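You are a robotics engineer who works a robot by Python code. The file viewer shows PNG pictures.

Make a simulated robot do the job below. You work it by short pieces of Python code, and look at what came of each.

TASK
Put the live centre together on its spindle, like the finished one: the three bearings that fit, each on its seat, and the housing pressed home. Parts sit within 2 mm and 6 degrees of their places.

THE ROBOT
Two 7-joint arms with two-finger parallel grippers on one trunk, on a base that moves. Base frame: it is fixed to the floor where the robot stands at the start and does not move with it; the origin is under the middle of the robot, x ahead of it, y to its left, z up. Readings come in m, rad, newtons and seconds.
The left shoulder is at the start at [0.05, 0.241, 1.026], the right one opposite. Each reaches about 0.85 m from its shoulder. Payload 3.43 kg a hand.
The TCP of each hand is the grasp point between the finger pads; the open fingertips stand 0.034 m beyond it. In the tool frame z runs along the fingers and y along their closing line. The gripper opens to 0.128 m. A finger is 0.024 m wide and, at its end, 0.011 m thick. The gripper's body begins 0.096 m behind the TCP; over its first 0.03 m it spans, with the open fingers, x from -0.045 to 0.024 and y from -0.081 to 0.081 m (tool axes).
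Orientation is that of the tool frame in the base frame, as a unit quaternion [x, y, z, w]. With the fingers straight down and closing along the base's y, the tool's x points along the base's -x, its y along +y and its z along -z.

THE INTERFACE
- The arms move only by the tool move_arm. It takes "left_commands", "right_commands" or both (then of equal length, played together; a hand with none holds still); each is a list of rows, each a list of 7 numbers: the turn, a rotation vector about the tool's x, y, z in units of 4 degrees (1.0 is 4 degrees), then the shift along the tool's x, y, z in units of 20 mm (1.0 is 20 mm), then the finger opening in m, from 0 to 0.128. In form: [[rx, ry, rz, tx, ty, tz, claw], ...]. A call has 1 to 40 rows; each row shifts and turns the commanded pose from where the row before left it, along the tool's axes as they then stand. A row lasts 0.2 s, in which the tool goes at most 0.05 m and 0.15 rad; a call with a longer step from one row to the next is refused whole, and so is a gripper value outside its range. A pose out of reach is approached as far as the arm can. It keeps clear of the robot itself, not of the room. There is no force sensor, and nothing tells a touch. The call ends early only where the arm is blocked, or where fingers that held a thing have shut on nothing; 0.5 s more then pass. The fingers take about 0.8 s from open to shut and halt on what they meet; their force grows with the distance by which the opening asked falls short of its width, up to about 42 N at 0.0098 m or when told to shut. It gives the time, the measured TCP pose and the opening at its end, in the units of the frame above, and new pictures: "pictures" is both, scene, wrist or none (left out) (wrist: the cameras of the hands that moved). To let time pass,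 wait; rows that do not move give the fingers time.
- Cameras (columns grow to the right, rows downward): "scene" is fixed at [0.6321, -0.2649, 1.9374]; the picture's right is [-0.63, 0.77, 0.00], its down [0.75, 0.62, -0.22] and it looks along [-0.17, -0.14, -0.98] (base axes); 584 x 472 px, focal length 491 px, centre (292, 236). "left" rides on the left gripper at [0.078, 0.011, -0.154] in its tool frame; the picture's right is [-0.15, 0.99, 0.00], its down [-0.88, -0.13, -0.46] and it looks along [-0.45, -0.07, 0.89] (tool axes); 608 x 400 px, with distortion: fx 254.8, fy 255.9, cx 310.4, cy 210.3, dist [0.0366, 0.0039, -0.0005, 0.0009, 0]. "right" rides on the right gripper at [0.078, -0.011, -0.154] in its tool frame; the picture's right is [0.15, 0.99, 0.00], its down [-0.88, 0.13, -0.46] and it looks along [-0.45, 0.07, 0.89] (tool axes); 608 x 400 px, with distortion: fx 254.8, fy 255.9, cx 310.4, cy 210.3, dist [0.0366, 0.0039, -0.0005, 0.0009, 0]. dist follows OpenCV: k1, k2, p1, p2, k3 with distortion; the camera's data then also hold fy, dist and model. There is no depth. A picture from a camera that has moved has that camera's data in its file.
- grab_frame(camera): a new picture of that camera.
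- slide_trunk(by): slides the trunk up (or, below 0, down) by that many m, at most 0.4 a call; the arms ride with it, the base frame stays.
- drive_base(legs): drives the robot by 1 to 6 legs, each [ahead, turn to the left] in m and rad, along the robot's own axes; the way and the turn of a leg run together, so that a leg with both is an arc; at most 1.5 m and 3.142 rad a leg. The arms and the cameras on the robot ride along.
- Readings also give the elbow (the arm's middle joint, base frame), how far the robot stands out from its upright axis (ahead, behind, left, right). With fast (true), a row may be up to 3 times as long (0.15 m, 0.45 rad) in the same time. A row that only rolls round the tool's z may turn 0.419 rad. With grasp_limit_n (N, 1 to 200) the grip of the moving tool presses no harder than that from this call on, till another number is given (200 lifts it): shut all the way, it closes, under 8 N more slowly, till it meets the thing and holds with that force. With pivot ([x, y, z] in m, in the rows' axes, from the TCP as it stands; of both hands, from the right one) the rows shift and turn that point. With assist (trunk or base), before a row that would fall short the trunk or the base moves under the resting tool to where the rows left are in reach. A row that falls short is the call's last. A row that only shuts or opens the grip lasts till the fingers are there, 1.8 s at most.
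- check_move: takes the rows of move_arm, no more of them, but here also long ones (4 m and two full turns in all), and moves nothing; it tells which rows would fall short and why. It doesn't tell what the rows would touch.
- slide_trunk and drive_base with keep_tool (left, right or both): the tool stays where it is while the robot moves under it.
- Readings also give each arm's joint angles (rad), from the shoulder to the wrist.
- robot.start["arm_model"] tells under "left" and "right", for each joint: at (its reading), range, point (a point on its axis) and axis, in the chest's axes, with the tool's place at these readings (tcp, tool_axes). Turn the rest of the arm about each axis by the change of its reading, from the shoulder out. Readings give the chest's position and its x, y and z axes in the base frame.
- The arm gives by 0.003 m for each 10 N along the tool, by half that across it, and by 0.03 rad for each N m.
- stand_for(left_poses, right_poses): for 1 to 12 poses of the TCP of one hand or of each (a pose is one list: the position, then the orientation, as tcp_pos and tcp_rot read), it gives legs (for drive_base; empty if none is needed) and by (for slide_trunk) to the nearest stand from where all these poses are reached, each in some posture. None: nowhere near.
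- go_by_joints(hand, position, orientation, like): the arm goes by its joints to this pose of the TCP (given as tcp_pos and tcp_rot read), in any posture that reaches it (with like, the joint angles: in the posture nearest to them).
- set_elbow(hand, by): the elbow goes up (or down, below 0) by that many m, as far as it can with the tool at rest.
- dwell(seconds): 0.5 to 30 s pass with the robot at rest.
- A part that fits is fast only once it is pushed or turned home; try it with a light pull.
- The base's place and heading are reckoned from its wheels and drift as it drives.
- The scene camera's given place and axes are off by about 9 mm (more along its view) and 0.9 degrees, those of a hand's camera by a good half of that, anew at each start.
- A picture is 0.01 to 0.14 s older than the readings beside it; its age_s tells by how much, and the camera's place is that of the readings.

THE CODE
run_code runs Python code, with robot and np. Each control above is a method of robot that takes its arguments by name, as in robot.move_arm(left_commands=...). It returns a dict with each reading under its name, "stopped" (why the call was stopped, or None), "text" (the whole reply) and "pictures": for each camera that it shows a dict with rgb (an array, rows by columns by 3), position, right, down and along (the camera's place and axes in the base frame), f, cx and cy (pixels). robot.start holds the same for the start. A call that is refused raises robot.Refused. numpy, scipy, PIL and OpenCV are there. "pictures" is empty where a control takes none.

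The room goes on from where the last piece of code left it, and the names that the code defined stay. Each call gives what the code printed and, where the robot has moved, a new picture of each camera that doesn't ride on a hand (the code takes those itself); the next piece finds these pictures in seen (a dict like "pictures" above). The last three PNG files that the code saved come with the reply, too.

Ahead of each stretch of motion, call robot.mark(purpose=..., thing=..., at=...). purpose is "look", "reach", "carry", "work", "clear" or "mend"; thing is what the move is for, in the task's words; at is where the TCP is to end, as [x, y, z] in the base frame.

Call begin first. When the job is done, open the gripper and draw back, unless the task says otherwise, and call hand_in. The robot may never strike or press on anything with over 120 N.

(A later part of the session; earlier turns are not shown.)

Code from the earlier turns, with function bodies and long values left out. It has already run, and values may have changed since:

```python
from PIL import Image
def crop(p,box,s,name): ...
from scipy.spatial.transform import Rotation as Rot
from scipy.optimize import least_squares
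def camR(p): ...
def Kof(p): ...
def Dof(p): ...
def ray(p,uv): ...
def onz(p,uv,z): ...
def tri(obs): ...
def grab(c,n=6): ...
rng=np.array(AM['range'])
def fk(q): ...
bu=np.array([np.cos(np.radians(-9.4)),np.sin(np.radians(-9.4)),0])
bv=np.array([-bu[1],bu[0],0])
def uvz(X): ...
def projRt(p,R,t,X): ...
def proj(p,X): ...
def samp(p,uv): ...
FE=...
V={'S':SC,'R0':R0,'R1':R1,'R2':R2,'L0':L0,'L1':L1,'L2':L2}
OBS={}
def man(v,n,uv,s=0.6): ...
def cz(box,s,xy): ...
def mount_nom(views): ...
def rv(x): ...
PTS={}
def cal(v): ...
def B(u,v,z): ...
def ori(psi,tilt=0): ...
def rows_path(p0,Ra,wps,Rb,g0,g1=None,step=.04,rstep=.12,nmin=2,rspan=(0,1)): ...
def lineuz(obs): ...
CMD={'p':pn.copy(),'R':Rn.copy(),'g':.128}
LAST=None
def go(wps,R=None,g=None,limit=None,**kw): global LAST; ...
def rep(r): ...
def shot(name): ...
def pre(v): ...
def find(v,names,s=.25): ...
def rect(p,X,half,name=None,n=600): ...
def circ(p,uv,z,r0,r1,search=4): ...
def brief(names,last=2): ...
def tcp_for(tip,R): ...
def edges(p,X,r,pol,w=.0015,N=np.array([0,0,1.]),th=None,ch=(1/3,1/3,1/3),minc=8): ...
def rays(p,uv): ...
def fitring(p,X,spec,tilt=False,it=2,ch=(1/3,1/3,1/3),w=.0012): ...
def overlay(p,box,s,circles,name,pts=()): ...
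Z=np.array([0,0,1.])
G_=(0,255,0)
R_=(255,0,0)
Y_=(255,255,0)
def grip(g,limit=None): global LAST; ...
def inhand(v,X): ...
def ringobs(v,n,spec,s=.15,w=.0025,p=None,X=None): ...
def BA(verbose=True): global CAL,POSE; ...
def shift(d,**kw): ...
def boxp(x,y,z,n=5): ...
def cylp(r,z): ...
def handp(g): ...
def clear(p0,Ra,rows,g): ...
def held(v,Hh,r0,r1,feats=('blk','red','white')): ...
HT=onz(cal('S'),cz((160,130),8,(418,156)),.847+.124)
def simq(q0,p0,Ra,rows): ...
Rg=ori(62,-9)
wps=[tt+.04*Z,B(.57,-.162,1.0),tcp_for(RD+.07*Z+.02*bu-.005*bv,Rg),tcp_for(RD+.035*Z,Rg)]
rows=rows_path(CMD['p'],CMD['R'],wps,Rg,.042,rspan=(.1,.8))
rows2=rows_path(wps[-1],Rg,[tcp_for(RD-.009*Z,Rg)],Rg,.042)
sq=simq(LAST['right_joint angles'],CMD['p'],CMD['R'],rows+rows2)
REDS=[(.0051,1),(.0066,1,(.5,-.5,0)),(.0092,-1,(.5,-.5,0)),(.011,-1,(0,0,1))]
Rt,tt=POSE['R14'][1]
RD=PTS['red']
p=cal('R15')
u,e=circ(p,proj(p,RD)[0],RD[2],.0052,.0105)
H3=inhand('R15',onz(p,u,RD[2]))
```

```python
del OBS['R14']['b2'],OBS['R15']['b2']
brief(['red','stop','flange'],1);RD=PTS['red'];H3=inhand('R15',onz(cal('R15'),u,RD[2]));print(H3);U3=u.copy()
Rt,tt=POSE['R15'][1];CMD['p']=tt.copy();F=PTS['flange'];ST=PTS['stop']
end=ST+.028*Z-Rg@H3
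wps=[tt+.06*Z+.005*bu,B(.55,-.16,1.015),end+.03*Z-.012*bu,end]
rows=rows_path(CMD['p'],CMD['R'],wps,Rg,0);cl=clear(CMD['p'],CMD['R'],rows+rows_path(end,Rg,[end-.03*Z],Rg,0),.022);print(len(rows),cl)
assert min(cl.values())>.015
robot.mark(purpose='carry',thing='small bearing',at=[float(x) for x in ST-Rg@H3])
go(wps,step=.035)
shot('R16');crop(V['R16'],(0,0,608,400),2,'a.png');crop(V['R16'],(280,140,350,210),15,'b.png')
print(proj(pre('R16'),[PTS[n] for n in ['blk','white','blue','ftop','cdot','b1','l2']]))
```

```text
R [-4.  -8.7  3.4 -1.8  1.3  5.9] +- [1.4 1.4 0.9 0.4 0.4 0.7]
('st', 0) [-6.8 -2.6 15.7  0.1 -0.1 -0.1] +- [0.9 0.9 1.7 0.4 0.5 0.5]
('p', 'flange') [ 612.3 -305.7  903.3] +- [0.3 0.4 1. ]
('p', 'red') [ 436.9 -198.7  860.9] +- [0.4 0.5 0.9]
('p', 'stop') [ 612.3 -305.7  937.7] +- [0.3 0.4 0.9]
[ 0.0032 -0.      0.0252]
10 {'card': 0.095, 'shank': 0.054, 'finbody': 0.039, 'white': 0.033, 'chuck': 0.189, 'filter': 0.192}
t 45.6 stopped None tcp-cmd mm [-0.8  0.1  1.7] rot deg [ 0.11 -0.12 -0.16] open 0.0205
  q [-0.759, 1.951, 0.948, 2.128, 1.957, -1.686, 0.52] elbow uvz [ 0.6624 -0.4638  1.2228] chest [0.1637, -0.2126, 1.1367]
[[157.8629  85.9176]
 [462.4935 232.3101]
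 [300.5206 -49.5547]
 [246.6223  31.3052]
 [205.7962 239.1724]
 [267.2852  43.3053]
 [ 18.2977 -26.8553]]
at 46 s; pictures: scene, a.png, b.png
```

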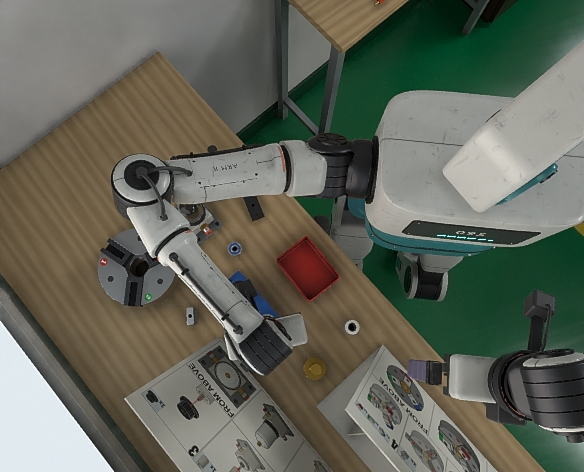

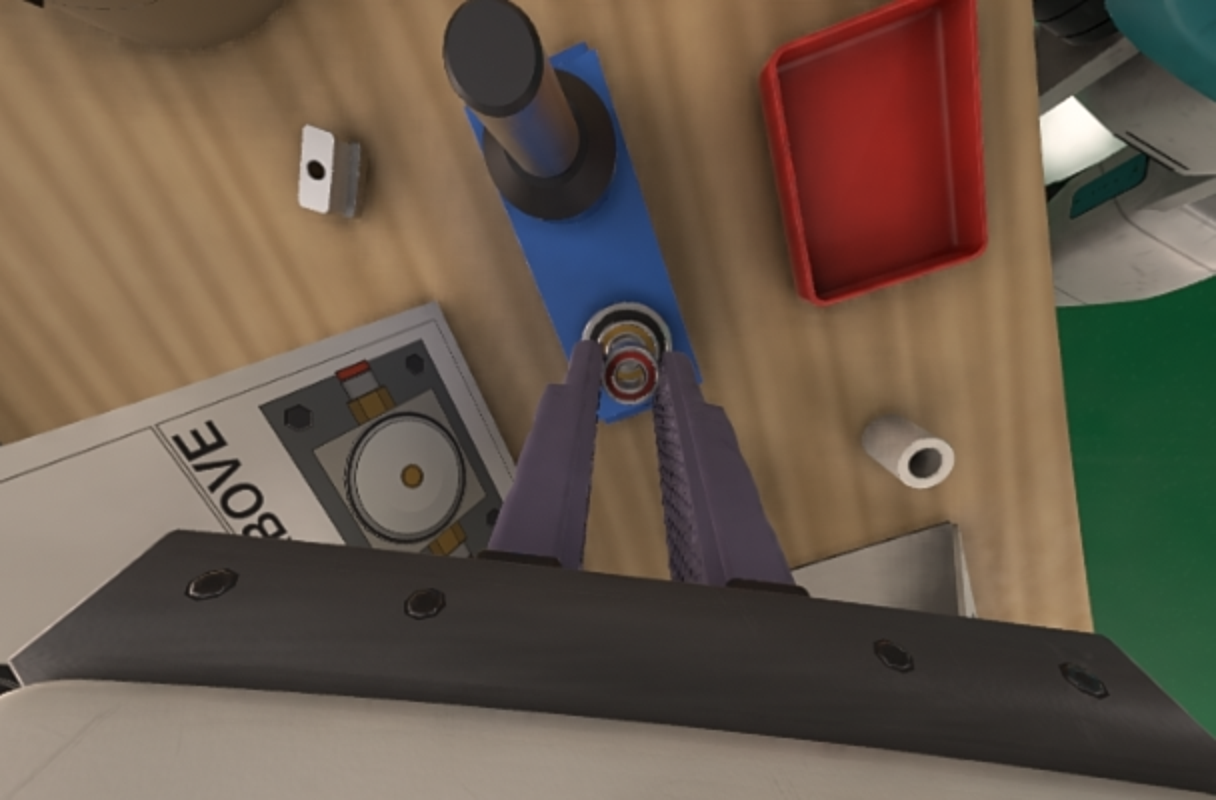

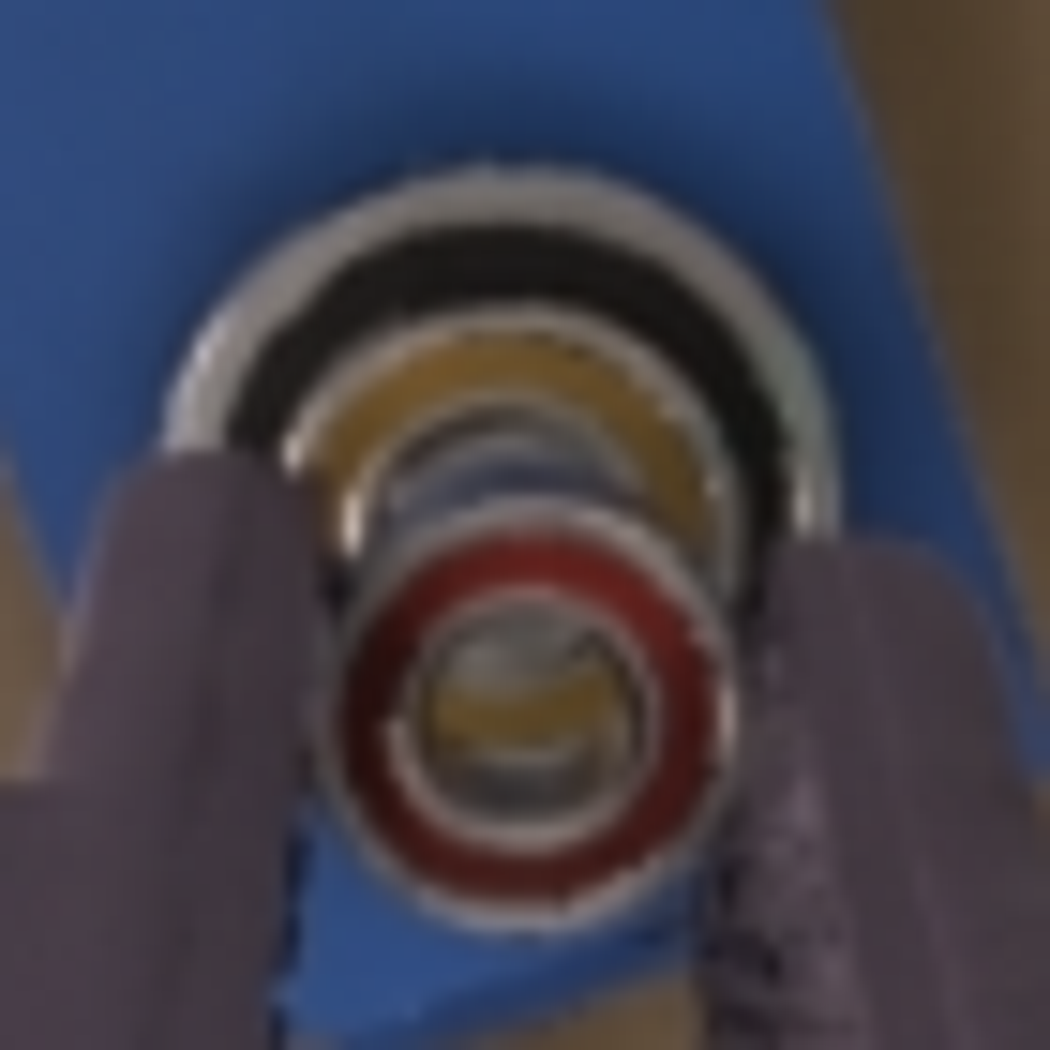

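```python
def arcfit(p,X,r,pol,a0,a1,fixr=True,w=.0012,ch=(1/3,1/3,1/3)):
    o=p['position'];b=np.arctan2(o[1]-X[1],o[0]-X[0]);X=X.copy()
    for k in range(2):
        d=rays(p,edges(p,X,r,pol,w=w,th=b+np.radians(np.linspace(a0,a1,50)),ch=ch,minc=3));Q=(o+d*((X[2]-o[2])/d[:,2])[:,None])[:,:2]
        s=least_squares(lambda x:np.r_[(np.linalg.norm(Q-x[:2],axis=1)-x[2])*1e3,(x[2]-r)*(1e5 if fixr else 0)],np.r_[X[:2],r],loss='soft_l1',f_scale=.1,x_scale=.001);X[:2]=s.x[:2]
    return X,s.x[2],np.sqrt(np.mean(s.fun**2))
def small_look(v):
    find(v,['blk','white'],.15);brief([],1);ringobs(v,'ftop',[(.00995,0)],.5,w=.0006);brief(['stop'],1)
    Rt,tt=POSE[v][1];F=PTS['flange'];ST=PTS['stop'];p=cal(v);X=tt+Rt@H3
    u,e=circ(p,proj(p,X)[0],X[2],.0058,.0102,2);Xr=onz(p,u,X[2]);print(u,e,'pred',(X-ST)*1e3,'seen',(Xr-ST)*1e3)
    a=arcfit(p,F+.012*Z,.0179,1,-75,75);b=arcfit(p,F+.021*Z,.0139,-1,-70,70)
    print('big',(a[0]-ST)*1e3,a[2],'thrust',(b[0]-ST)*1e3,b[2])
    overlay(p,(285,150,345,210),17,[(ST,.0039,R_),(F+.012*Z,.018,Y_),(Xr,.0092,G_),(Xr-.013*Z,.005,G_)],'b.png')
    return p,tt,Xr,a[0],b[0]
p,tt,Xr,a,b=small_look('R16')
```

```text
R16 blk [157.5  84.7] [-0.3 -1.2] 6.8
R16 white [461.9 231.2] [-0.6 -1.1] 21.6
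R16 2 rms 0.02 [] [ 1.3 -0.2  0.2  0.1  0.5  0.6]
R [-4.1 -8.7  3.3 -1.8  1.5  5.6] +- [1.4 1.3 0.9 0.3 0.4 0.7]
('st', 0) [-6.8 -2.7 15.7  0.1 -0.1 -0.1] +- [0.9 0.9 1.7 0.4 0.5 0.5]
R16 ftop [246.31  28.92] [19.97] 0.07
R16 3 rms 0.04 [] [ 1.3 -0.1  0.2  0.1  0.5  0.6]
R [-4.  -8.7  3.3 -1.8  1.5  5.6] +- [1.3 1.3 0.9 0.3 0.4 0.7]
('st', 0) [-6.8 -2.7 15.7  0.1 -0.1 -0.1] +- [0.9 0.9 1.7 0.4 0.5 0.5]
('p', 'stop') [ 612.2 -305.9  938.1] +- [0.3 0.4 0.8]
[314.5216 187.6065] 14.825261640570666 pred [-0.2859  0.5893 27.7165] seen [-0.0238  0.7292 27.7165]
big [ -0.4192   0.1239 -22.3511] 0.12582964641625843 thrust [ -0.5912  -0.204  -13.3511] 0.23080109282778682
at 46 s; pictures: b.png
```

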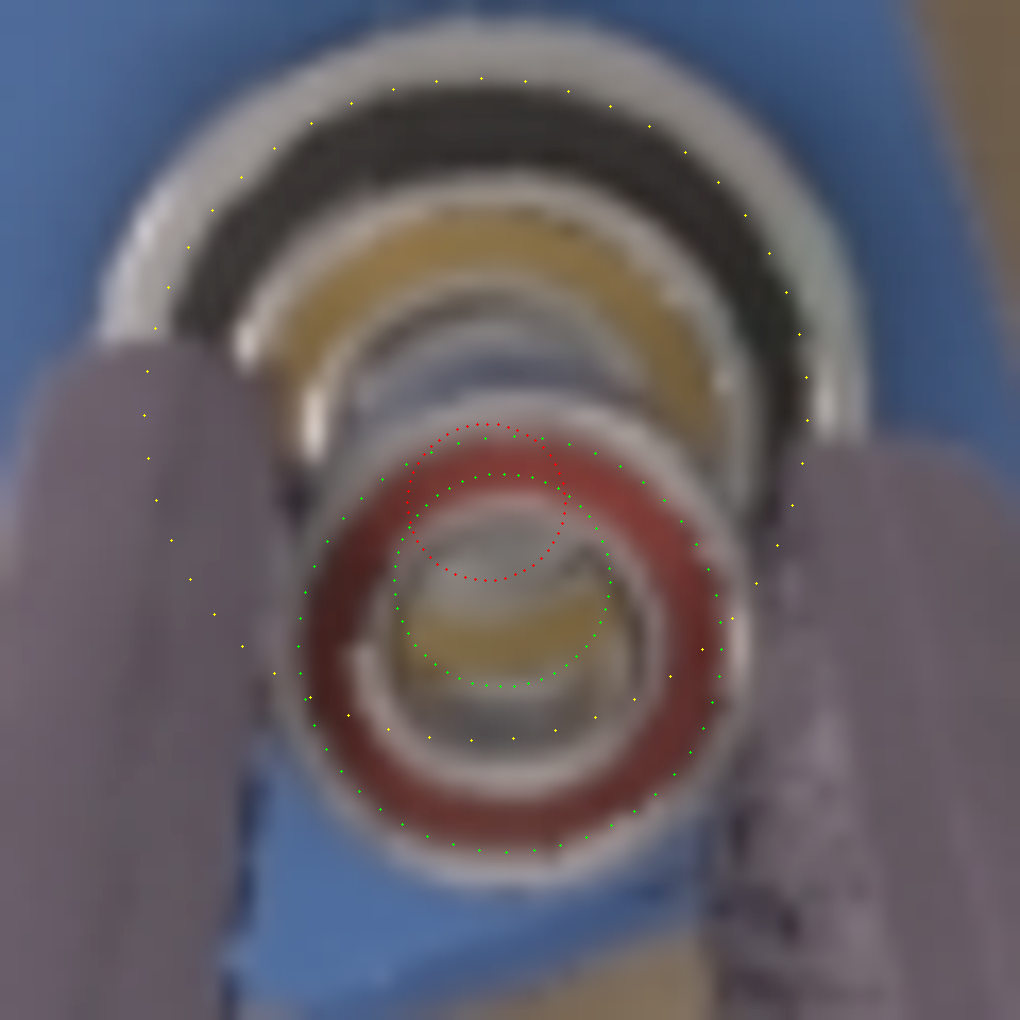

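```python
CMD['p']=tt.copy()
go([tt+[-.0004,-.0007,-.0125]],step=.006)
shot('R17');p,tt,Xr,a,b=small_look('R17')
```

```text
t 46.4 stopped None tcp-cmd mm [1.1 0.5 0.3] rot deg [ 0.04 -0.28 -0.01] open 0.0205
  q [-0.777, 1.941, 0.927, 2.142, 1.927, -1.66, 0.522] elbow uvz [ 0.664  -0.4613  1.22  ] chest [0.1639, -0.2127, 1.1367]
R17 blk [150.6  84.3] [-0.8 -0.7] 8.6
R17 white [469.3 236.7] [-0.5 -0.7] 24.3
R17 2 rms 0.01 [] [ 0.8  0.3 -0.2 -0.   0.6  0.1]
R [-4.  -8.6  3.3 -1.8  1.4  5.7] +- [1.3 1.3 0.8 0.3 0.4 0.6]
('st', 0) [-6.8 -2.7 15.7  0.1 -0.1 -0.1] +- [0.9 0.9 1.7 0.4 0.5 0.5]
R17 ftop [240.2   20.55] [20.01] 0.1
R17 3 rms 0.06 [] [ 0.5  0.2 -0.3 -0.1  0.7  0.1]
R [-4.  -8.6  3.3 -1.8  1.5  5.7] +- [1.3 1.3 0.8 0.3 0.4 0.6]
('st', 0) [-6.8 -2.7 15.8  0.1 -0.1 -0.1] +- [0.9 0.9 1.7 0.4 0.5 0.5]
('p', 'stop') [ 612.3 -305.9  938.1] +- [0.3 0.4 0.8]
[314.6067 187.5753] 14.962855403343047 pred [-0.305  -0.7844 15.2783] seen [-0.1187 -0.6588 15.2783]
big [ -0.4575   0.1131 -22.345 ] 0.18442418404349406 thrust [ -0.6501  -0.2129 -13.345 ] 0.317152773540411
at 46 s; pictures: scene, b.png
```

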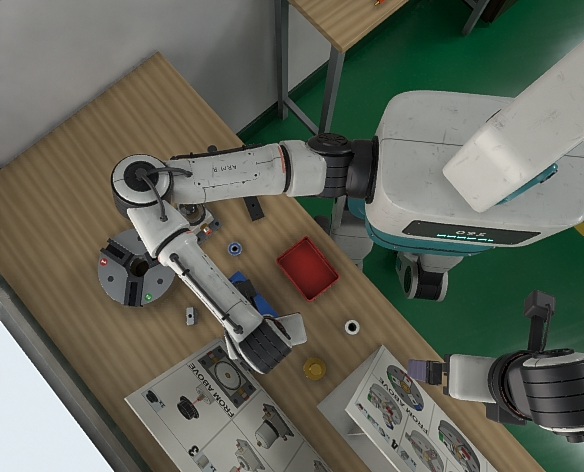

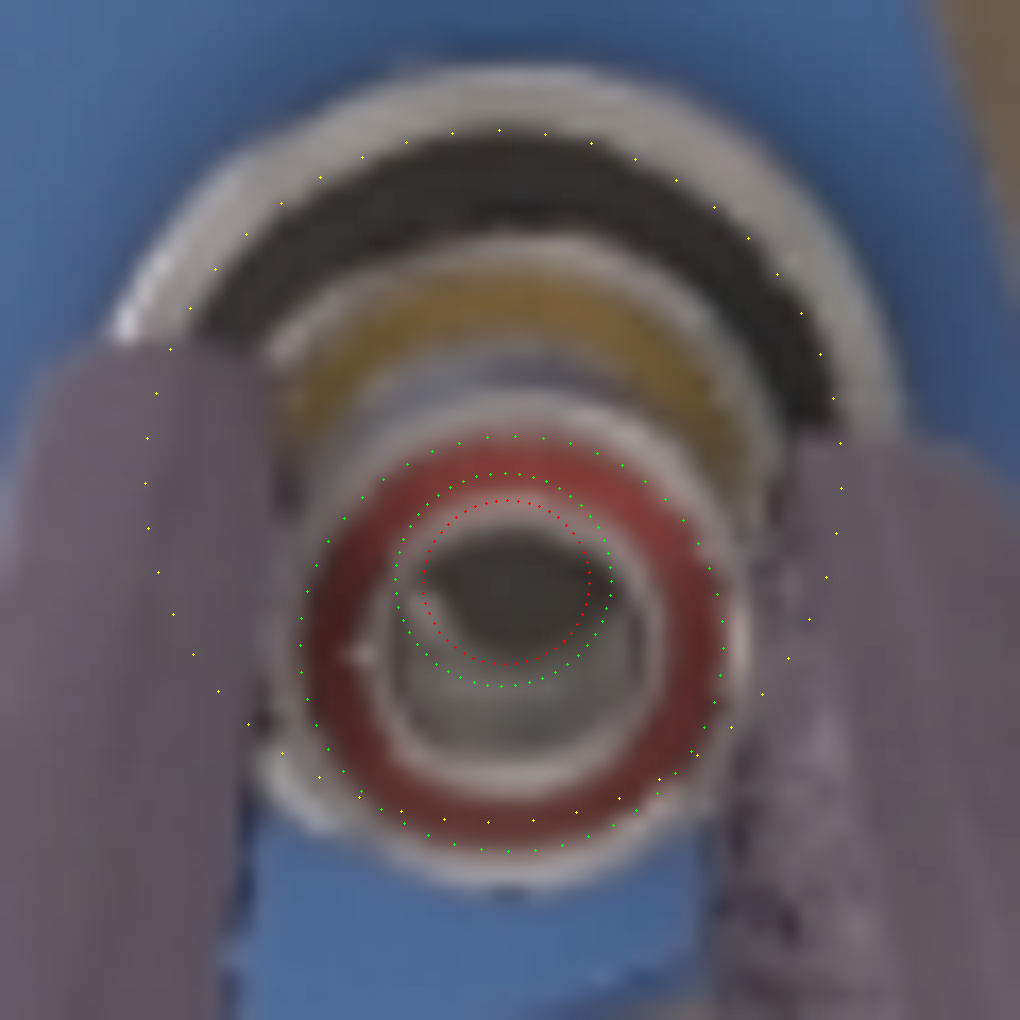

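```python
CMD['p']=tt.copy()
robot.mark(purpose='work',thing='small bearing',at=[float(x) for x in tt+[0,0,-.0155]])
go([tt+[-.0003,.0005,-.0015],tt+[-.0003,.0005,-.0175]],step=.003)
shot('R18');p,tt,Xr,a,b=small_look('R18')
crop(V['R18'],(0,0,608,400),2,'a.png')
```

```text
t 48.3 stopped None tcp-cmd mm [-0.   0.3  0.9] rot deg [ 0.09 -0.38 -0.01] open 0.0205
  q [-0.803, 1.937, 0.901, 2.157, 1.89, -1.618, 0.527] elbow uvz [ 0.6658 -0.4637  1.2173] chest [0.1638, -0.2125, 1.1368]
R18 blk [138.3  80.5] [ 0.7 -1.4] 8.2
R18 white [479.2 243.6] [ 1.2 -1. ] 21.5
R18 2 rms 0.02 [] [ 0.4 -1.2 -0.1  0.8  0.4 -0.1]
R [-3.9 -8.6  3.3 -1.8  1.6  5.4] +- [1.3 1.3 0.8 0.3 0.4 0.6]
('st', 0) [-6.8 -2.7 15.7  0.1 -0.1 -0.1] +- [0.9 0.9 1.7 0.4 0.5 0.5]
R18 ftop [223.82  -2.62] [19.85] 0.16
R18 3 rms 0.07 [] [ 0.8 -1.1 -0.1  0.9  0.2 -0.1]
R [-4.  -8.6  3.3 -1.8  1.6  5.4] +- [1.3 1.3 0.8 0.3 0.4 0.6]
('st', 0) [-6.8 -2.7 15.7  0.1 -0.1 -0.1] +- [0.9 0.9 1.7 0.4 0.5 0.5]
('p', 'stop') [ 612.2 -305.9  938.3] +- [0.3 0.4 0.8]
[314.6544 187.6729] 13.312466301021395 pred [-0.7192 -0.1408 -1.5666] seen [-0.4862  0.1419 -1.5666]
big [ -0.5125   0.3204 -22.3488] 0.3258180571264967 thrust [ -0.6557  -0.1464 -13.3488] 0.4270142300723621
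at 48 s; pictures: scene, b.png, a.png
```

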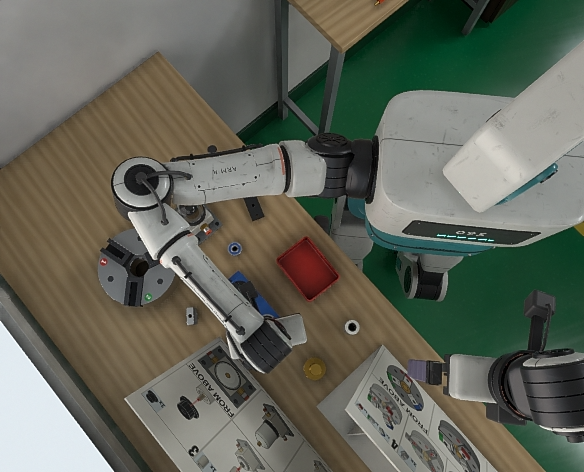

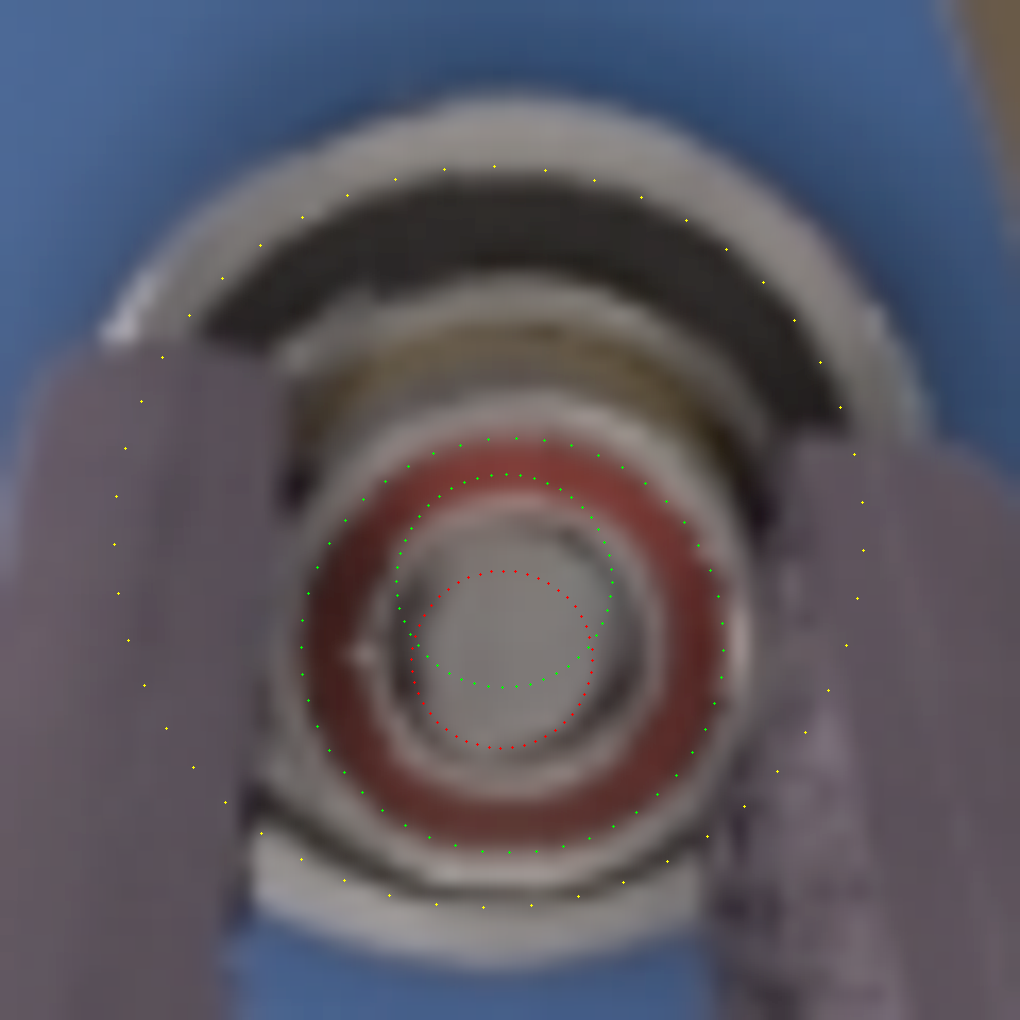

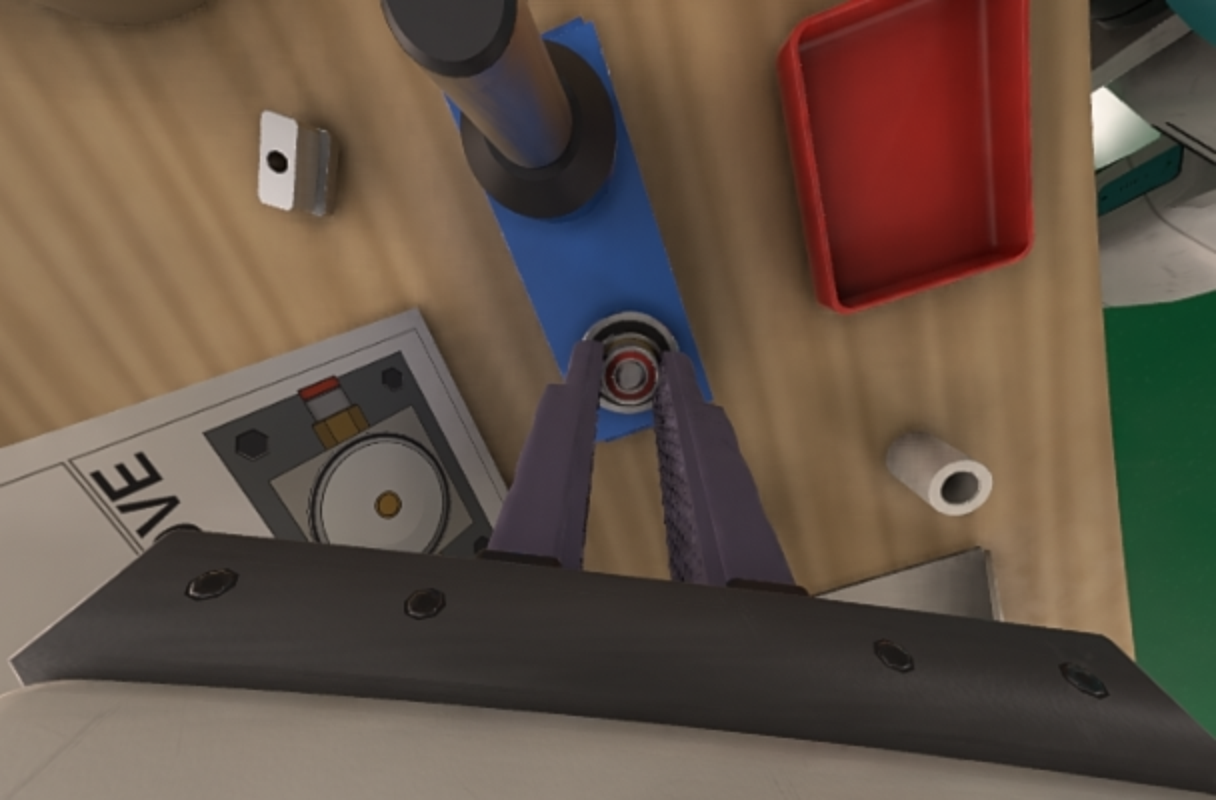

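```python
tt18=tt.copy();FT=PTS['ftop'];print(FT,PTS['flange'],PTS['k1'])
prof=[(0,.01),(-.075,.012),(-.075,.0135),(-.088,.026),(-.124,.026)]
cs=[(FT+z*Z,r,c) for (z,r),c in zip(prof,[G_,R_,G_,Y_,R_])]
i1=overlay(cal('L2'),(0,60,130,130),9,cs,None)
i2=overlay(cal('L1'),(0,155,130,225),9,[(HT+z*Z,r,c) for (z,r),c in zip(prof,[G_,R_,G_,Y_,R_])],None)
Image.fromarray(np.vstack([i1,i2])).save('a.png')
overlay(cal('R16'),(215,0,335,120),8,cs,'b.png')
CMD['p']=tt18-.0005*Z
for psi in [60,30]:
    Rh=ori(psi,0)
    wps=[tt18+.04*Z,B(.595,-.27,1.07),B(.565,-.40,1.085),HT+.085*Z+.012*bu+.03*bv,HT+.055*Z]
    rows=rows_path(CMD['p'],CMD['R'],wps,Rh,.05,rspan=(.2,.9));rows2=rows_path(wps[-1],Rh,[HT-.038*Z],Rh,.05)
    print(psi,len(rows),clear(CMD['p'],CMD['R'],rows+rows2,.05),robot.check_move(right_commands=rows+rows2)['text'])
print(simq(LAST['right_joint angles'],CMD['p'],CMD['R'],rows+rows2).round(2))
```

```text
[ 0.5991 -0.3889  1.0279] [ 0.6122 -0.3059  0.904 ] [ 0.5877 -0.2698  0.9002]
60 16 {'card': 0.088, 'shank': 0.01, 'finbody': 0.036, 'white': 0.129, 'chuck': 0.159, 'filter': 0.015} right hand would fall short: row 12, 13, 14, 15, 16, 19, 20 (row 12: joint 2, 6 at its end (1 is at the shoulder); short by 0.02 m and 0.017 rad; another posture of the arm reaches the last pose; with assist the robot looks for a place from which the rows are in reach)
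30 16 {'card': 0.088, 'shank': 0.01, 'finbody': 0.036, 'white': 0.129, 'chuck': 0.167, 'filter': 0.018} right hand would fall short: row 12, 13, 14, 15, 16, 19, 20 (row 12: joint 2, 6 at its end (1 is at the shoulder); short by 0.02 m and 0.035 rad; another posture of the arm reaches the last pose; with assist the robot looks for a place from which the rows are in reach)
[[-0.77  1.94  0.92  2.14  1.93 -1.67  0.52  0.66 -0.46  1.22  0.  ]
 [-0.73  1.95  0.95  2.12  1.98 -1.71  0.52  0.66 -0.46  1.23  0.  ]
 [-0.69  1.94  0.97  2.12  2.02 -1.76  0.52  0.66 -0.47  1.23  0.  ]
 [-0.62  1.9   1.    2.17  2.08 -1.84  0.56  0.65 -0.48  1.22  0.01]
 [-0.52  1.81  1.04  2.25  2.15 -1.93  0.67  0.64 -0.5   1.21  0.01]
 [-0.29  1.73  0.93  2.32  2.23 -2.01  0.76  0.63 -0.52  1.19  0.09]
 [ 0.63  1.76  0.07  2.36  2.28 -2.01  0.73  0.59 -0.56  1.2   0.36]
 [ 1.03  2.01 -0.34  2.39  2.32 -1.94  0.55  0.52 -0.6   1.22  0.07]
 [ 1.23  2.18 -0.52  2.39  2.32 -1.97  0.42  0.46 -0.62  1.21  0.03]
 [ 1.36  2.34 -0.63  2.38  2.29 -2.01  0.31  0.41 -0.63  1.2   0.02]
 [ 1.42  2.51 -0.72  2.38  2.25 -2.01  0.17  0.36 -0.63  1.19  0.02]
 [ 1.46  2.57 -0.8   2.37  2.18 -2.01  0.12  0.34 -0.63  1.18 18.29]
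 [ 1.49  2.57 -0.87  2.35  2.11 -2.01  0.12  0.34 -0.63  1.17 41.26]
 [ 1.5   2.57 -0.94  2.32  2.05 -2.01  0.1   0.34 -0.63  1.17 57.83]
 [ 1.52  2.57 -1.01  2.3   1.98 -2.01  0.06  0.34 -0.63  1.16 68.27]
 [ 1.54  2.57 -1.07  2.28  1.93 -2.01  0.02  0.34 -0.63  1.15 75.23]
 [ 1.59  2.57 -1.14  2.3   1.88 -2.01  0.02  0.34 -0.63  1.14 74.14]
 [ 1.65  2.57 -1.24  2.33  1.8  -2.01  0.02  0.34 -0.63  1.12 73.46]
 [ 1.71  2.57 -1.35  2.34  1.71 -2.01  0.02  0.35 -0.63  1.11 73.8 ]
 [ 1.75  2.57 -1.42  2.35  1.65 -2.01  0.02  0.35 -0.63  1.1  74.5 ]]
at 48 s; pictures: scene, a.png, b.png
```

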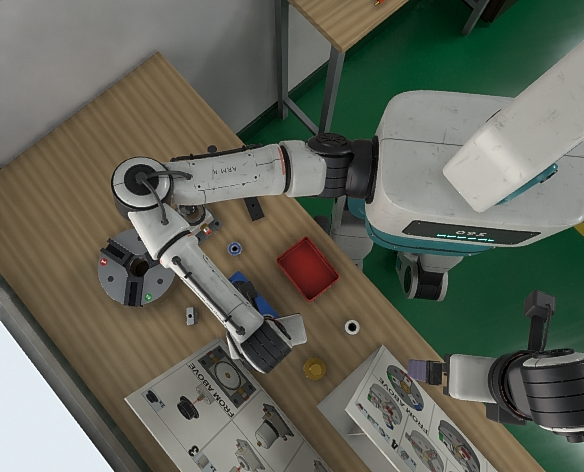

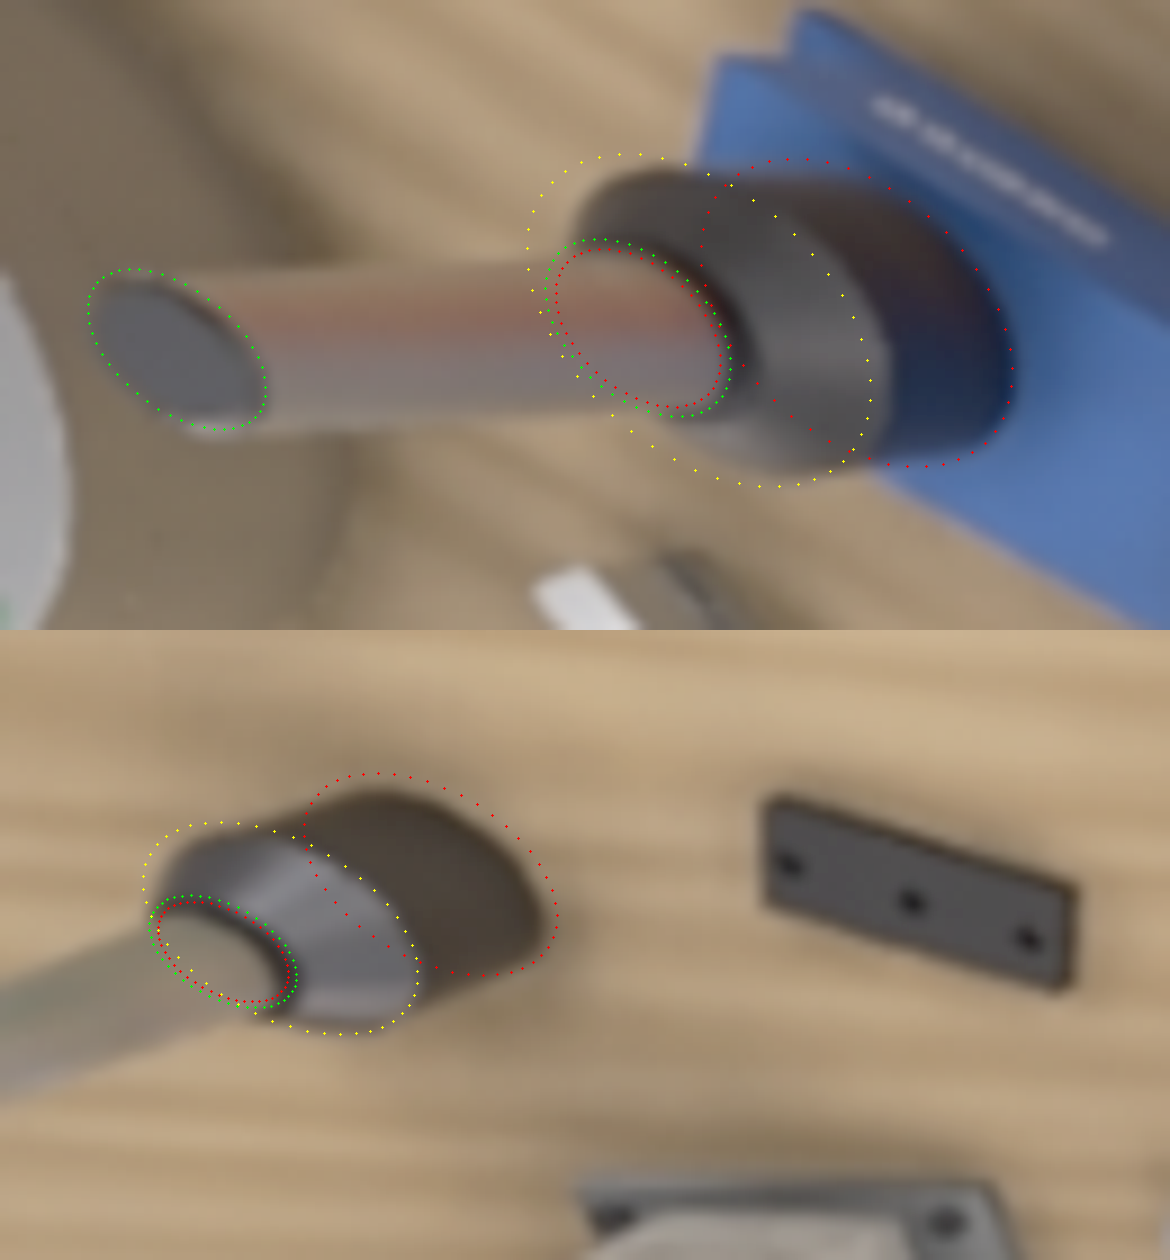

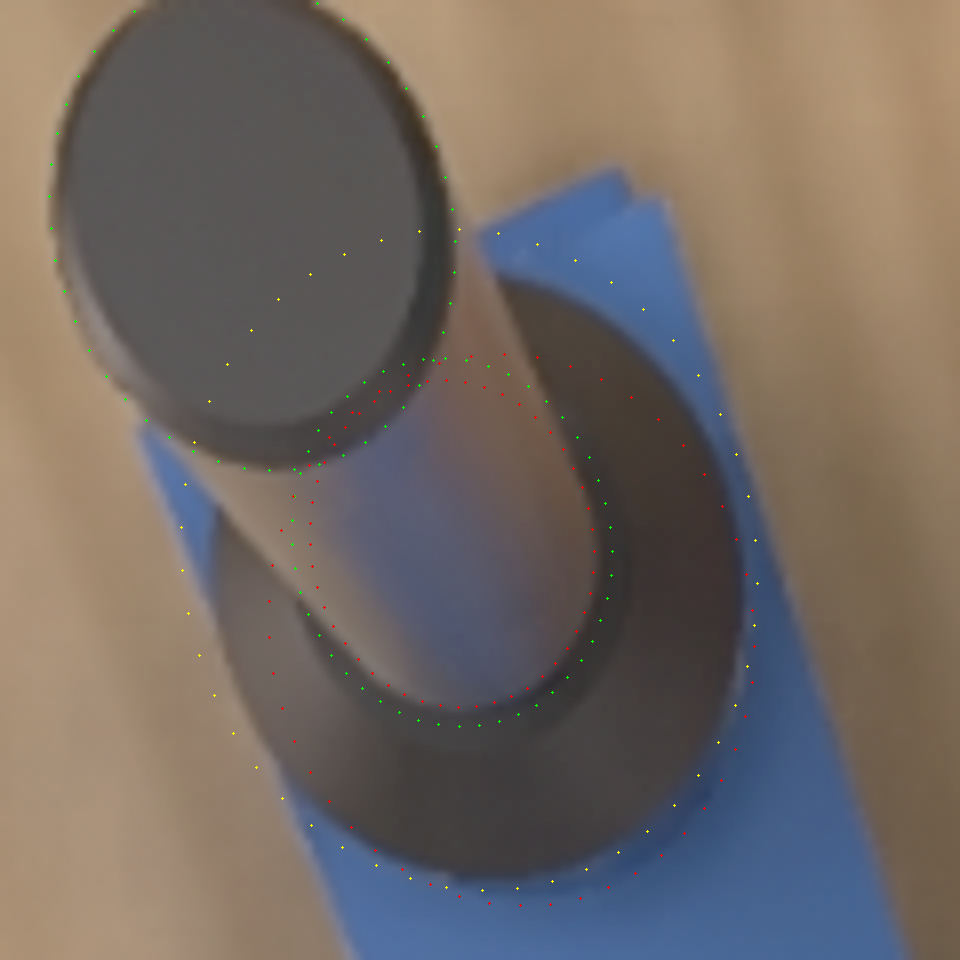

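```python
def simq2(q0,ch,Rc,poses):
    q=np.array(q0);out=[]
    for p,R in poses:
        qp=q.copy()
        def f(x):
            a,b,J=fk(x);return np.r_[(ch+Rc@a-p)*100,Rot.from_matrix(R.T@Rc@b).as_rotvec()*30,(x-qp)*.3]
        s=least_squares(f,np.clip(q,rng[:,0]+1e-3,rng[:,1]-1e-3),bounds=(rng[:,0],rng[:,1]));q=s.x
        out.append(np.r_[q,uvz(ch+Rc@fk(q)[2][3]),np.linalg.norm(s.fun[:3])*10])
    return np.array(out)
def poses_of(p0,Ra,rows):
    p=p0.copy();R=Ra.copy();o=[]
    for r in rows:
        p,R=p+R@np.array(r[3:6])*.02,R@rv(np.array(r[:3])*np.radians(4));o.append((p,R))
    return o
ch0=np.array(LAST['chest position']);Rc0=np.array(LAST['chest axes']).T;F=PTS['flange']
for dzz in [0,.08]:
  for da in [0,10,15,20,25]:
    Zr=rv([0,0,-np.radians(da)]);ch=ch0+dzz*Z;p0=Zr@(tt18-ch0)+ch;Ra=Zr@CMD['R'];Rh=ori(45)
    w1=[HT+.045*Z];r1=rows_path(p0,Ra,[B(.57,-.40,1.06)]+w1,Rh,.05)+rows_path(w1[-1],Rh,[HT-.038*Z],Rh,.05)
    r2=rows_path(HT-.038*Z,Rh,[HT+.02*Z+.005*bu,B(.545,-.41,1.04),B(.575,-.28,1.055),F+.14*Z,F+.08*Z],Rh,0)
    s=simq2(LAST['right_joint angles'],ch,Zr@Rc0,poses_of(p0,Ra,r1+r2));n=len(r1)
    lf=ch+Zr@Rc0@np.array([.371,-.031-.081,.105])
    print(dzz,da,'err',s[:n,-1].max().round(1),s[n:,-1].max().round(1),'q2max',s[:,1].max().round(2),'q4max',s[:,3].max().round(2),'q6min',s[:,5].min().round(2),'elbz',s[:,9].min().round(2),'dq',np.abs(np.diff(s[:,:7],axis=0)).max().round(2),'left dist',np.linalg.norm(lf[:2]-F[:2]).round(3))
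```

```text
0 0 err 74.6 73.4 q2max 2.57 q4max 2.51 q6min -2.01 elbz 1.1 dq 1.3 left dist 0.222
0 10 err 18.5 14.1 q2max 2.57 q4max 2.51 q6min -2.01 elbz 1.06 dq 1.19 left dist 0.156
0 15 err 0.6 0.2 q2max 2.56 q4max 2.49 q6min -2.01 elbz 1.13 dq 1.0 left dist 0.125
0 20 err 0.3 0.1 q2max 2.57 q4max 2.48 q6min -2.01 elbz 1.18 dq 0.94 left dist 0.097
0 25 err 1.1 0.1 q2max 2.57 q4max 2.46 q6min -2.01 elbz 1.17 dq 1.06 left dist 0.076
0.08 0 err 39.5 36.1 q2max 1.86 q4max 2.51 q6min -2.01 elbz 1.08 dq 0.48 left dist 0.222
0.08 10 err 22.4 22.5 q2max 2.05 q4max 2.51 q6min -2.01 elbz 1.09 dq 0.48 left dist 0.156
0.08 15 err 10.7 15.7 q2max 2.21 q4max 2.51 q6min -2.01 elbz 1.1 dq 0.35 left dist 0.125
0.08 20 err 2.5 7.0 q2max 2.35 q4max 2.51 q6min -2.01 elbz 1.12 dq 0.35 left dist 0.097
0.08 25 err 0.5 0.0 q2max 2.5 q4max 2.51 q6min -2.01 elbz 1.12 dq 0.28 left dist 0.076
at 48 s; pictures: none, as the robot has not moved
```

```python
def elbow_to(q0,ch,Rc,p,R,z):
    q=np.array(q0);z0=(ch+Rc@fk(q)[2][3])[2]
    for zz in np.linspace(z0,z,8):
        def f(x):
            a,b,J=fk(x);return np.r_[(ch+Rc@a-p)*100,Rot.from_matrix(R.T@Rc@b).as_rotvec()*30,((ch+Rc@J[3])[2]-zz)*10]
        q=least_squares(f,np.clip(q,rng[:,0]+1e-3,rng[:,1]-1e-3),bounds=(rng[:,0],rng[:,1])).x
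    return q
def trial(back,da,ez,tl=0,show=False,psi=45):
    Zr=rv([0,0,-np.radians(da)]);hd=rv([0,0,-np.radians(da/2)])@Rc0[:,0];ch=ch0-back*hd;pu=tt18+(.115*Z if back or da else 0)
    q=simq2(LAST['right_joint angles'],ch0,Rc0,[(tt18+(pu-tt18)*k/4,CMD['R']) for k in range(1,5)])[-1,:7]
    p0=Zr@(pu-ch0)+ch;Ra=Zr@CMD['R'];Rh=ori(psi,tl)
    if ez: q=elbow_to(q,ch,Zr@Rc0,p0,Ra,ez)
    w1=([] if back or da else [tt18+.035*Z,B(.58,-.26,1.045),B(.56,-.39,1.05)])+[HT+.05*Z]
    r1=rows_path(p0,Ra,w1,Rh,.05)+rows_path(w1[-1],Rh,[HT-.038*Z],Rh,.05)
    r2=rows_path(HT-.038*Z,Rh,[HT+.02*Z+.005*bu,B(.545,-.41,1.04),B(.575,-.28,1.055),F+.14*Z,F+.08*Z],Rh,0)
    s=simq2(q,ch,Zr@Rc0,poses_of(p0,Ra,r1+r2));n=len(r1)
    lf=ch+Zr@Rc0@np.array([.371,-.031-.081,.105])
    print(back,da,ez,tl,'start',uvz(p0).round(2),'err',s[:n,-1].max().round(1),s[n:,-1].max().round(1),'q1',s[:,0].min().round(2),s[:,0].max().round(2),'q2max',s[:,1].max().round(2),'q4max',s[:,3].max().round(2),'q6min',s[:,5].min().round(2),'elbz',s[:,9].min().round(2),'dq',np.abs(np.diff(s[:,:7],axis=0)).max().round(2),'left',uvz(lf).round(2))
    if show: print(s.round(2))
for ez in [1.28,1.33,1.38]: trial(0,0,ez)
for back,da in [(.08,15),(.1,15),(.12,15),(.1,20),(.12,10)]: trial(back,da,None)
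print('side table corner',[onz(cal('S'),(340,52),z) for z in (.6,.7,.8)],'leg',onz(cal('S'),(320,157),0))
```

```text
0 0 1.28 0 start [ 0.66 -0.2   0.96] err 74.9 73.4 q1 -0.41 1.75 q2max 2.57 q4max 2.51 q6min -2.01 elbz 1.1 dq 0.76 left [ 0.54 -0.01  1.24]
0 0 1.33 0 start [ 0.66 -0.2   0.96] err 74.9 73.4 q1 -0.29 1.75 q2max 2.57 q4max 2.51 q6min -2.01 elbz 1.1 dq 0.41 left [ 0.54 -0.01  1.24]
0 0 1.38 0 start [ 0.66 -0.2   0.96] err 74.9 73.4 q1 -0.24 1.75 q2max 2.57 q4max 2.51 q6min -2.01 elbz 1.1 dq 0.41 left [ 0.54 -0.01  1.24]
0.08 15 None 0 start [ 0.57 -0.36  1.08] err 0.3 0.1 q1 -0.78 1.05 q2max 2.57 q4max 2.42 q6min -2.01 elbz 1.18 dq 0.96 left [ 0.51 -0.15  1.24]
0.1 15 None 0 start [ 0.56 -0.37  1.08] err 0.2 0.0 q1 -0.88 0.98 q2max 2.57 q4max 2.39 q6min -2.01 elbz 1.18 dq 1.12 left [ 0.49 -0.16  1.24]
0.12 15 None 0 start [ 0.54 -0.38  1.08] err 0.5 0.1 q1 -0.99 0.91 q2max 2.57 q4max 2.35 q6min -2.01 elbz 1.17 dq 0.9 left [ 0.48 -0.18  1.24]
0.1 20 None 0 start [ 0.54 -0.41  1.08] err 0.3 0.6 q1 -1.15 0.87 q2max 2.57 q4max 2.34 q6min -1.96 elbz 1.19 dq 1.12 left [ 0.5  -0.19  1.24]
0.12 10 None 0 start [ 0.55 -0.35  1.08] err 0.4 0.1 q1 -0.77 1.05 q2max 2.57 q4max 2.4 q6min -2.01 elbz 1.18 dq 0.89 left [ 0.47 -0.15  1.24]
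side table corner [array([-0.1509, -0.6763,  0.6   ]), array([-0.0936, -0.6444,  0.7   ]), array([-0.0362, -0.6125,  0.8   ])] leg [-0.058  -0.6279  0.    ]
at 48 s; pictures: none, as the robot has not moved
```

```python
trial(.1,17,None,show=True)
for back,da in [(.08,15),(.1,17),(.1,22),(.06,20)]:
    for ez in [1.29,1.34]: trial(back,da,ez)
Sx=grab('scene');crop(Sx,(280,0,584,260),4,'a.png')
```

```text
0.1 17 None 0 start [ 0.55 -0.39  1.08] err 0.5 0.1 q1 -0.98 0.93 q2max 2.57 q4max 2.37 q6min -2.01 elbz 1.17 dq 0.89 left [ 0.5  -0.18  1.24]
[[-0.59  1.92  1.03  2.06  2.1  -1.9   0.49  0.46 -0.65  1.23  0.01]
 [-0.55  1.78  1.03  2.13  2.04 -1.96  0.47  0.45 -0.68  1.2   0.01]
 [ 0.02  1.65  0.5   2.2   1.99 -2.01  0.41  0.42 -0.7   1.17  0.51]
 [ 0.7   2.02 -0.39  2.25  2.07 -1.67  0.12  0.33 -0.72  1.25  0.12]
 [ 0.85  2.15 -0.61  2.27  2.06 -1.59 -0.02  0.29 -0.72  1.25  0.02]
 [ 0.93  2.22 -0.72  2.28  2.05 -1.55 -0.11  0.26 -0.72  1.25  0.01]
 [ 0.92  2.21 -0.81  2.31  1.98 -1.47 -0.1   0.26 -0.72  1.25  0.01]
 [ 0.9   2.2  -0.93  2.35  1.89 -1.36 -0.08  0.27 -0.72  1.25  0.01]
 [ 0.88  2.18 -1.01  2.37  1.81 -1.29 -0.06  0.28 -0.72  1.25  0.01]
 [ 0.9   2.19 -0.95  2.35  1.87 -1.35 -0.08  0.27 -0.72  1.25  0.01]
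 [ 0.91  2.2  -0.87  2.33  1.94 -1.42 -0.09  0.27 -0.72  1.25  0.01]
 [ 0.91  2.19 -0.8   2.3   1.98 -1.47 -0.1   0.27 -0.72  1.25  0.01]
 [ 0.87  2.15 -0.7   2.28  2.01 -1.52 -0.04  0.28 -0.72  1.25  0.01]
 [ 0.77  2.05 -0.52  2.27  2.03 -1.58  0.09  0.32 -0.72  1.24  0.02]
 [ 0.46  2.   -0.17  2.25  2.07 -1.57  0.22  0.36 -0.7   1.26  0.06]
 [ 0.13  2.13  0.11  2.21  2.16 -1.44  0.27  0.38 -0.67  1.3   0.04]
 [-0.05  2.25  0.27  2.16  2.24 -1.35  0.3   0.4  -0.63  1.33  0.02]
 [-0.19  2.37  0.39  2.09  2.32 -1.29  0.33  0.41 -0.6   1.36  0.01]
 [-0.3   2.48  0.48  2.01  2.37 -1.25  0.34  0.43 -0.56  1.37  0.01]
 [-0.39  2.56  0.53  1.91  2.41 -1.24  0.34  0.44 -0.53  1.37  0.01]
 [-0.59  2.57  0.7   1.74  2.33 -1.32  0.38  0.48 -0.5   1.35  0.03]
 [-0.79  2.57  0.9   1.58  2.21 -1.42  0.41  0.51 -0.48  1.32  0.04]
 [-0.9   2.57  1.02  1.5   2.13 -1.48  0.42  0.53 -0.48  1.3   0.03]
 [-0.92  2.56  1.01  1.52  2.12 -1.46  0.42  0.53 -0.48  1.29  0.  ]
 [-0.95  2.55  0.99  1.55  2.09 -1.4   0.44  0.54 -0.48  1.28  0.  ]
 [-0.98  2.55  0.97  1.57  2.06 -1.35  0.45  0.54 -0.48  1.28  0.  ]]
0.08 15 1.29 0 start [ 0.57 -0.36  1.08] err 0.1 0.1 q1 -0.78 1.05 q2max 2.57 q4max 2.42 q6min -2.01 elbz 1.18 dq 0.95 left [ 0.51 -0.15  1.24]
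0.08 15 1.34 0 start [ 0.57 -0.36  1.08] err 0.0 0.0 q1 -0.78 0.99 q2max 2.57 q4max 2.42 q6min -1.69 elbz 1.26 dq 0.35 left [ 0.51 -0.15  1.24]
0.1 17 1.29 0 start [ 0.55 -0.39  1.08] err 0.2 0.1 q1 -0.98 0.93 q2max 2.57 q4max 2.37 q6min -2.01 elbz 1.17 dq 0.87 left [ 0.5  -0.18  1.24]
0.1 17 1.34 0 start [ 0.55 -0.39  1.08] err 0.0 0.0 q1 -0.98 0.86 q2max 2.57 q4max 2.37 q6min -1.66 elbz 1.26 dq 0.33 left [ 0.5  -0.18  1.24]
0.1 22 1.29 0 start [ 0.53 -0.42  1.08] err 4.9 10.5 q1 -1.15 -0.19 q2max 2.57 q4max 2.31 q6min -2.01 elbz 1.1 dq 0.97 left [ 0.5  -0.21  1.24]
0.1 22 1.34 0 start [ 0.53 -0.42  1.08] err 0.0 10.5 q1 -1.15 0.69 q2max 2.57 q4max 2.31 q6min -1.68 elbz 1.24 dq 0.44 left [ 0.5  -0.21  1.24]
0.06 20 1.29 0 start [ 0.57 -0.39  1.08] err 0.4 0.1 q1 -0.91 1.02 q2max 2.57 q4max 2.41 q6min -2.01 elbz 1.17 dq 0.69 left [ 0.53 -0.17  1.24]
0.06 20 1.34 0 start [ 0.57 -0.39  1.08] err 0.1 0.0 q1 -0.91 0.92 q2max 2.57 q4max 2.41 q6min -1.66 elbz 1.26 dq 0.34 left [ 0.53 -0.17  1.24]
at 48 s; pictures: a.png
```

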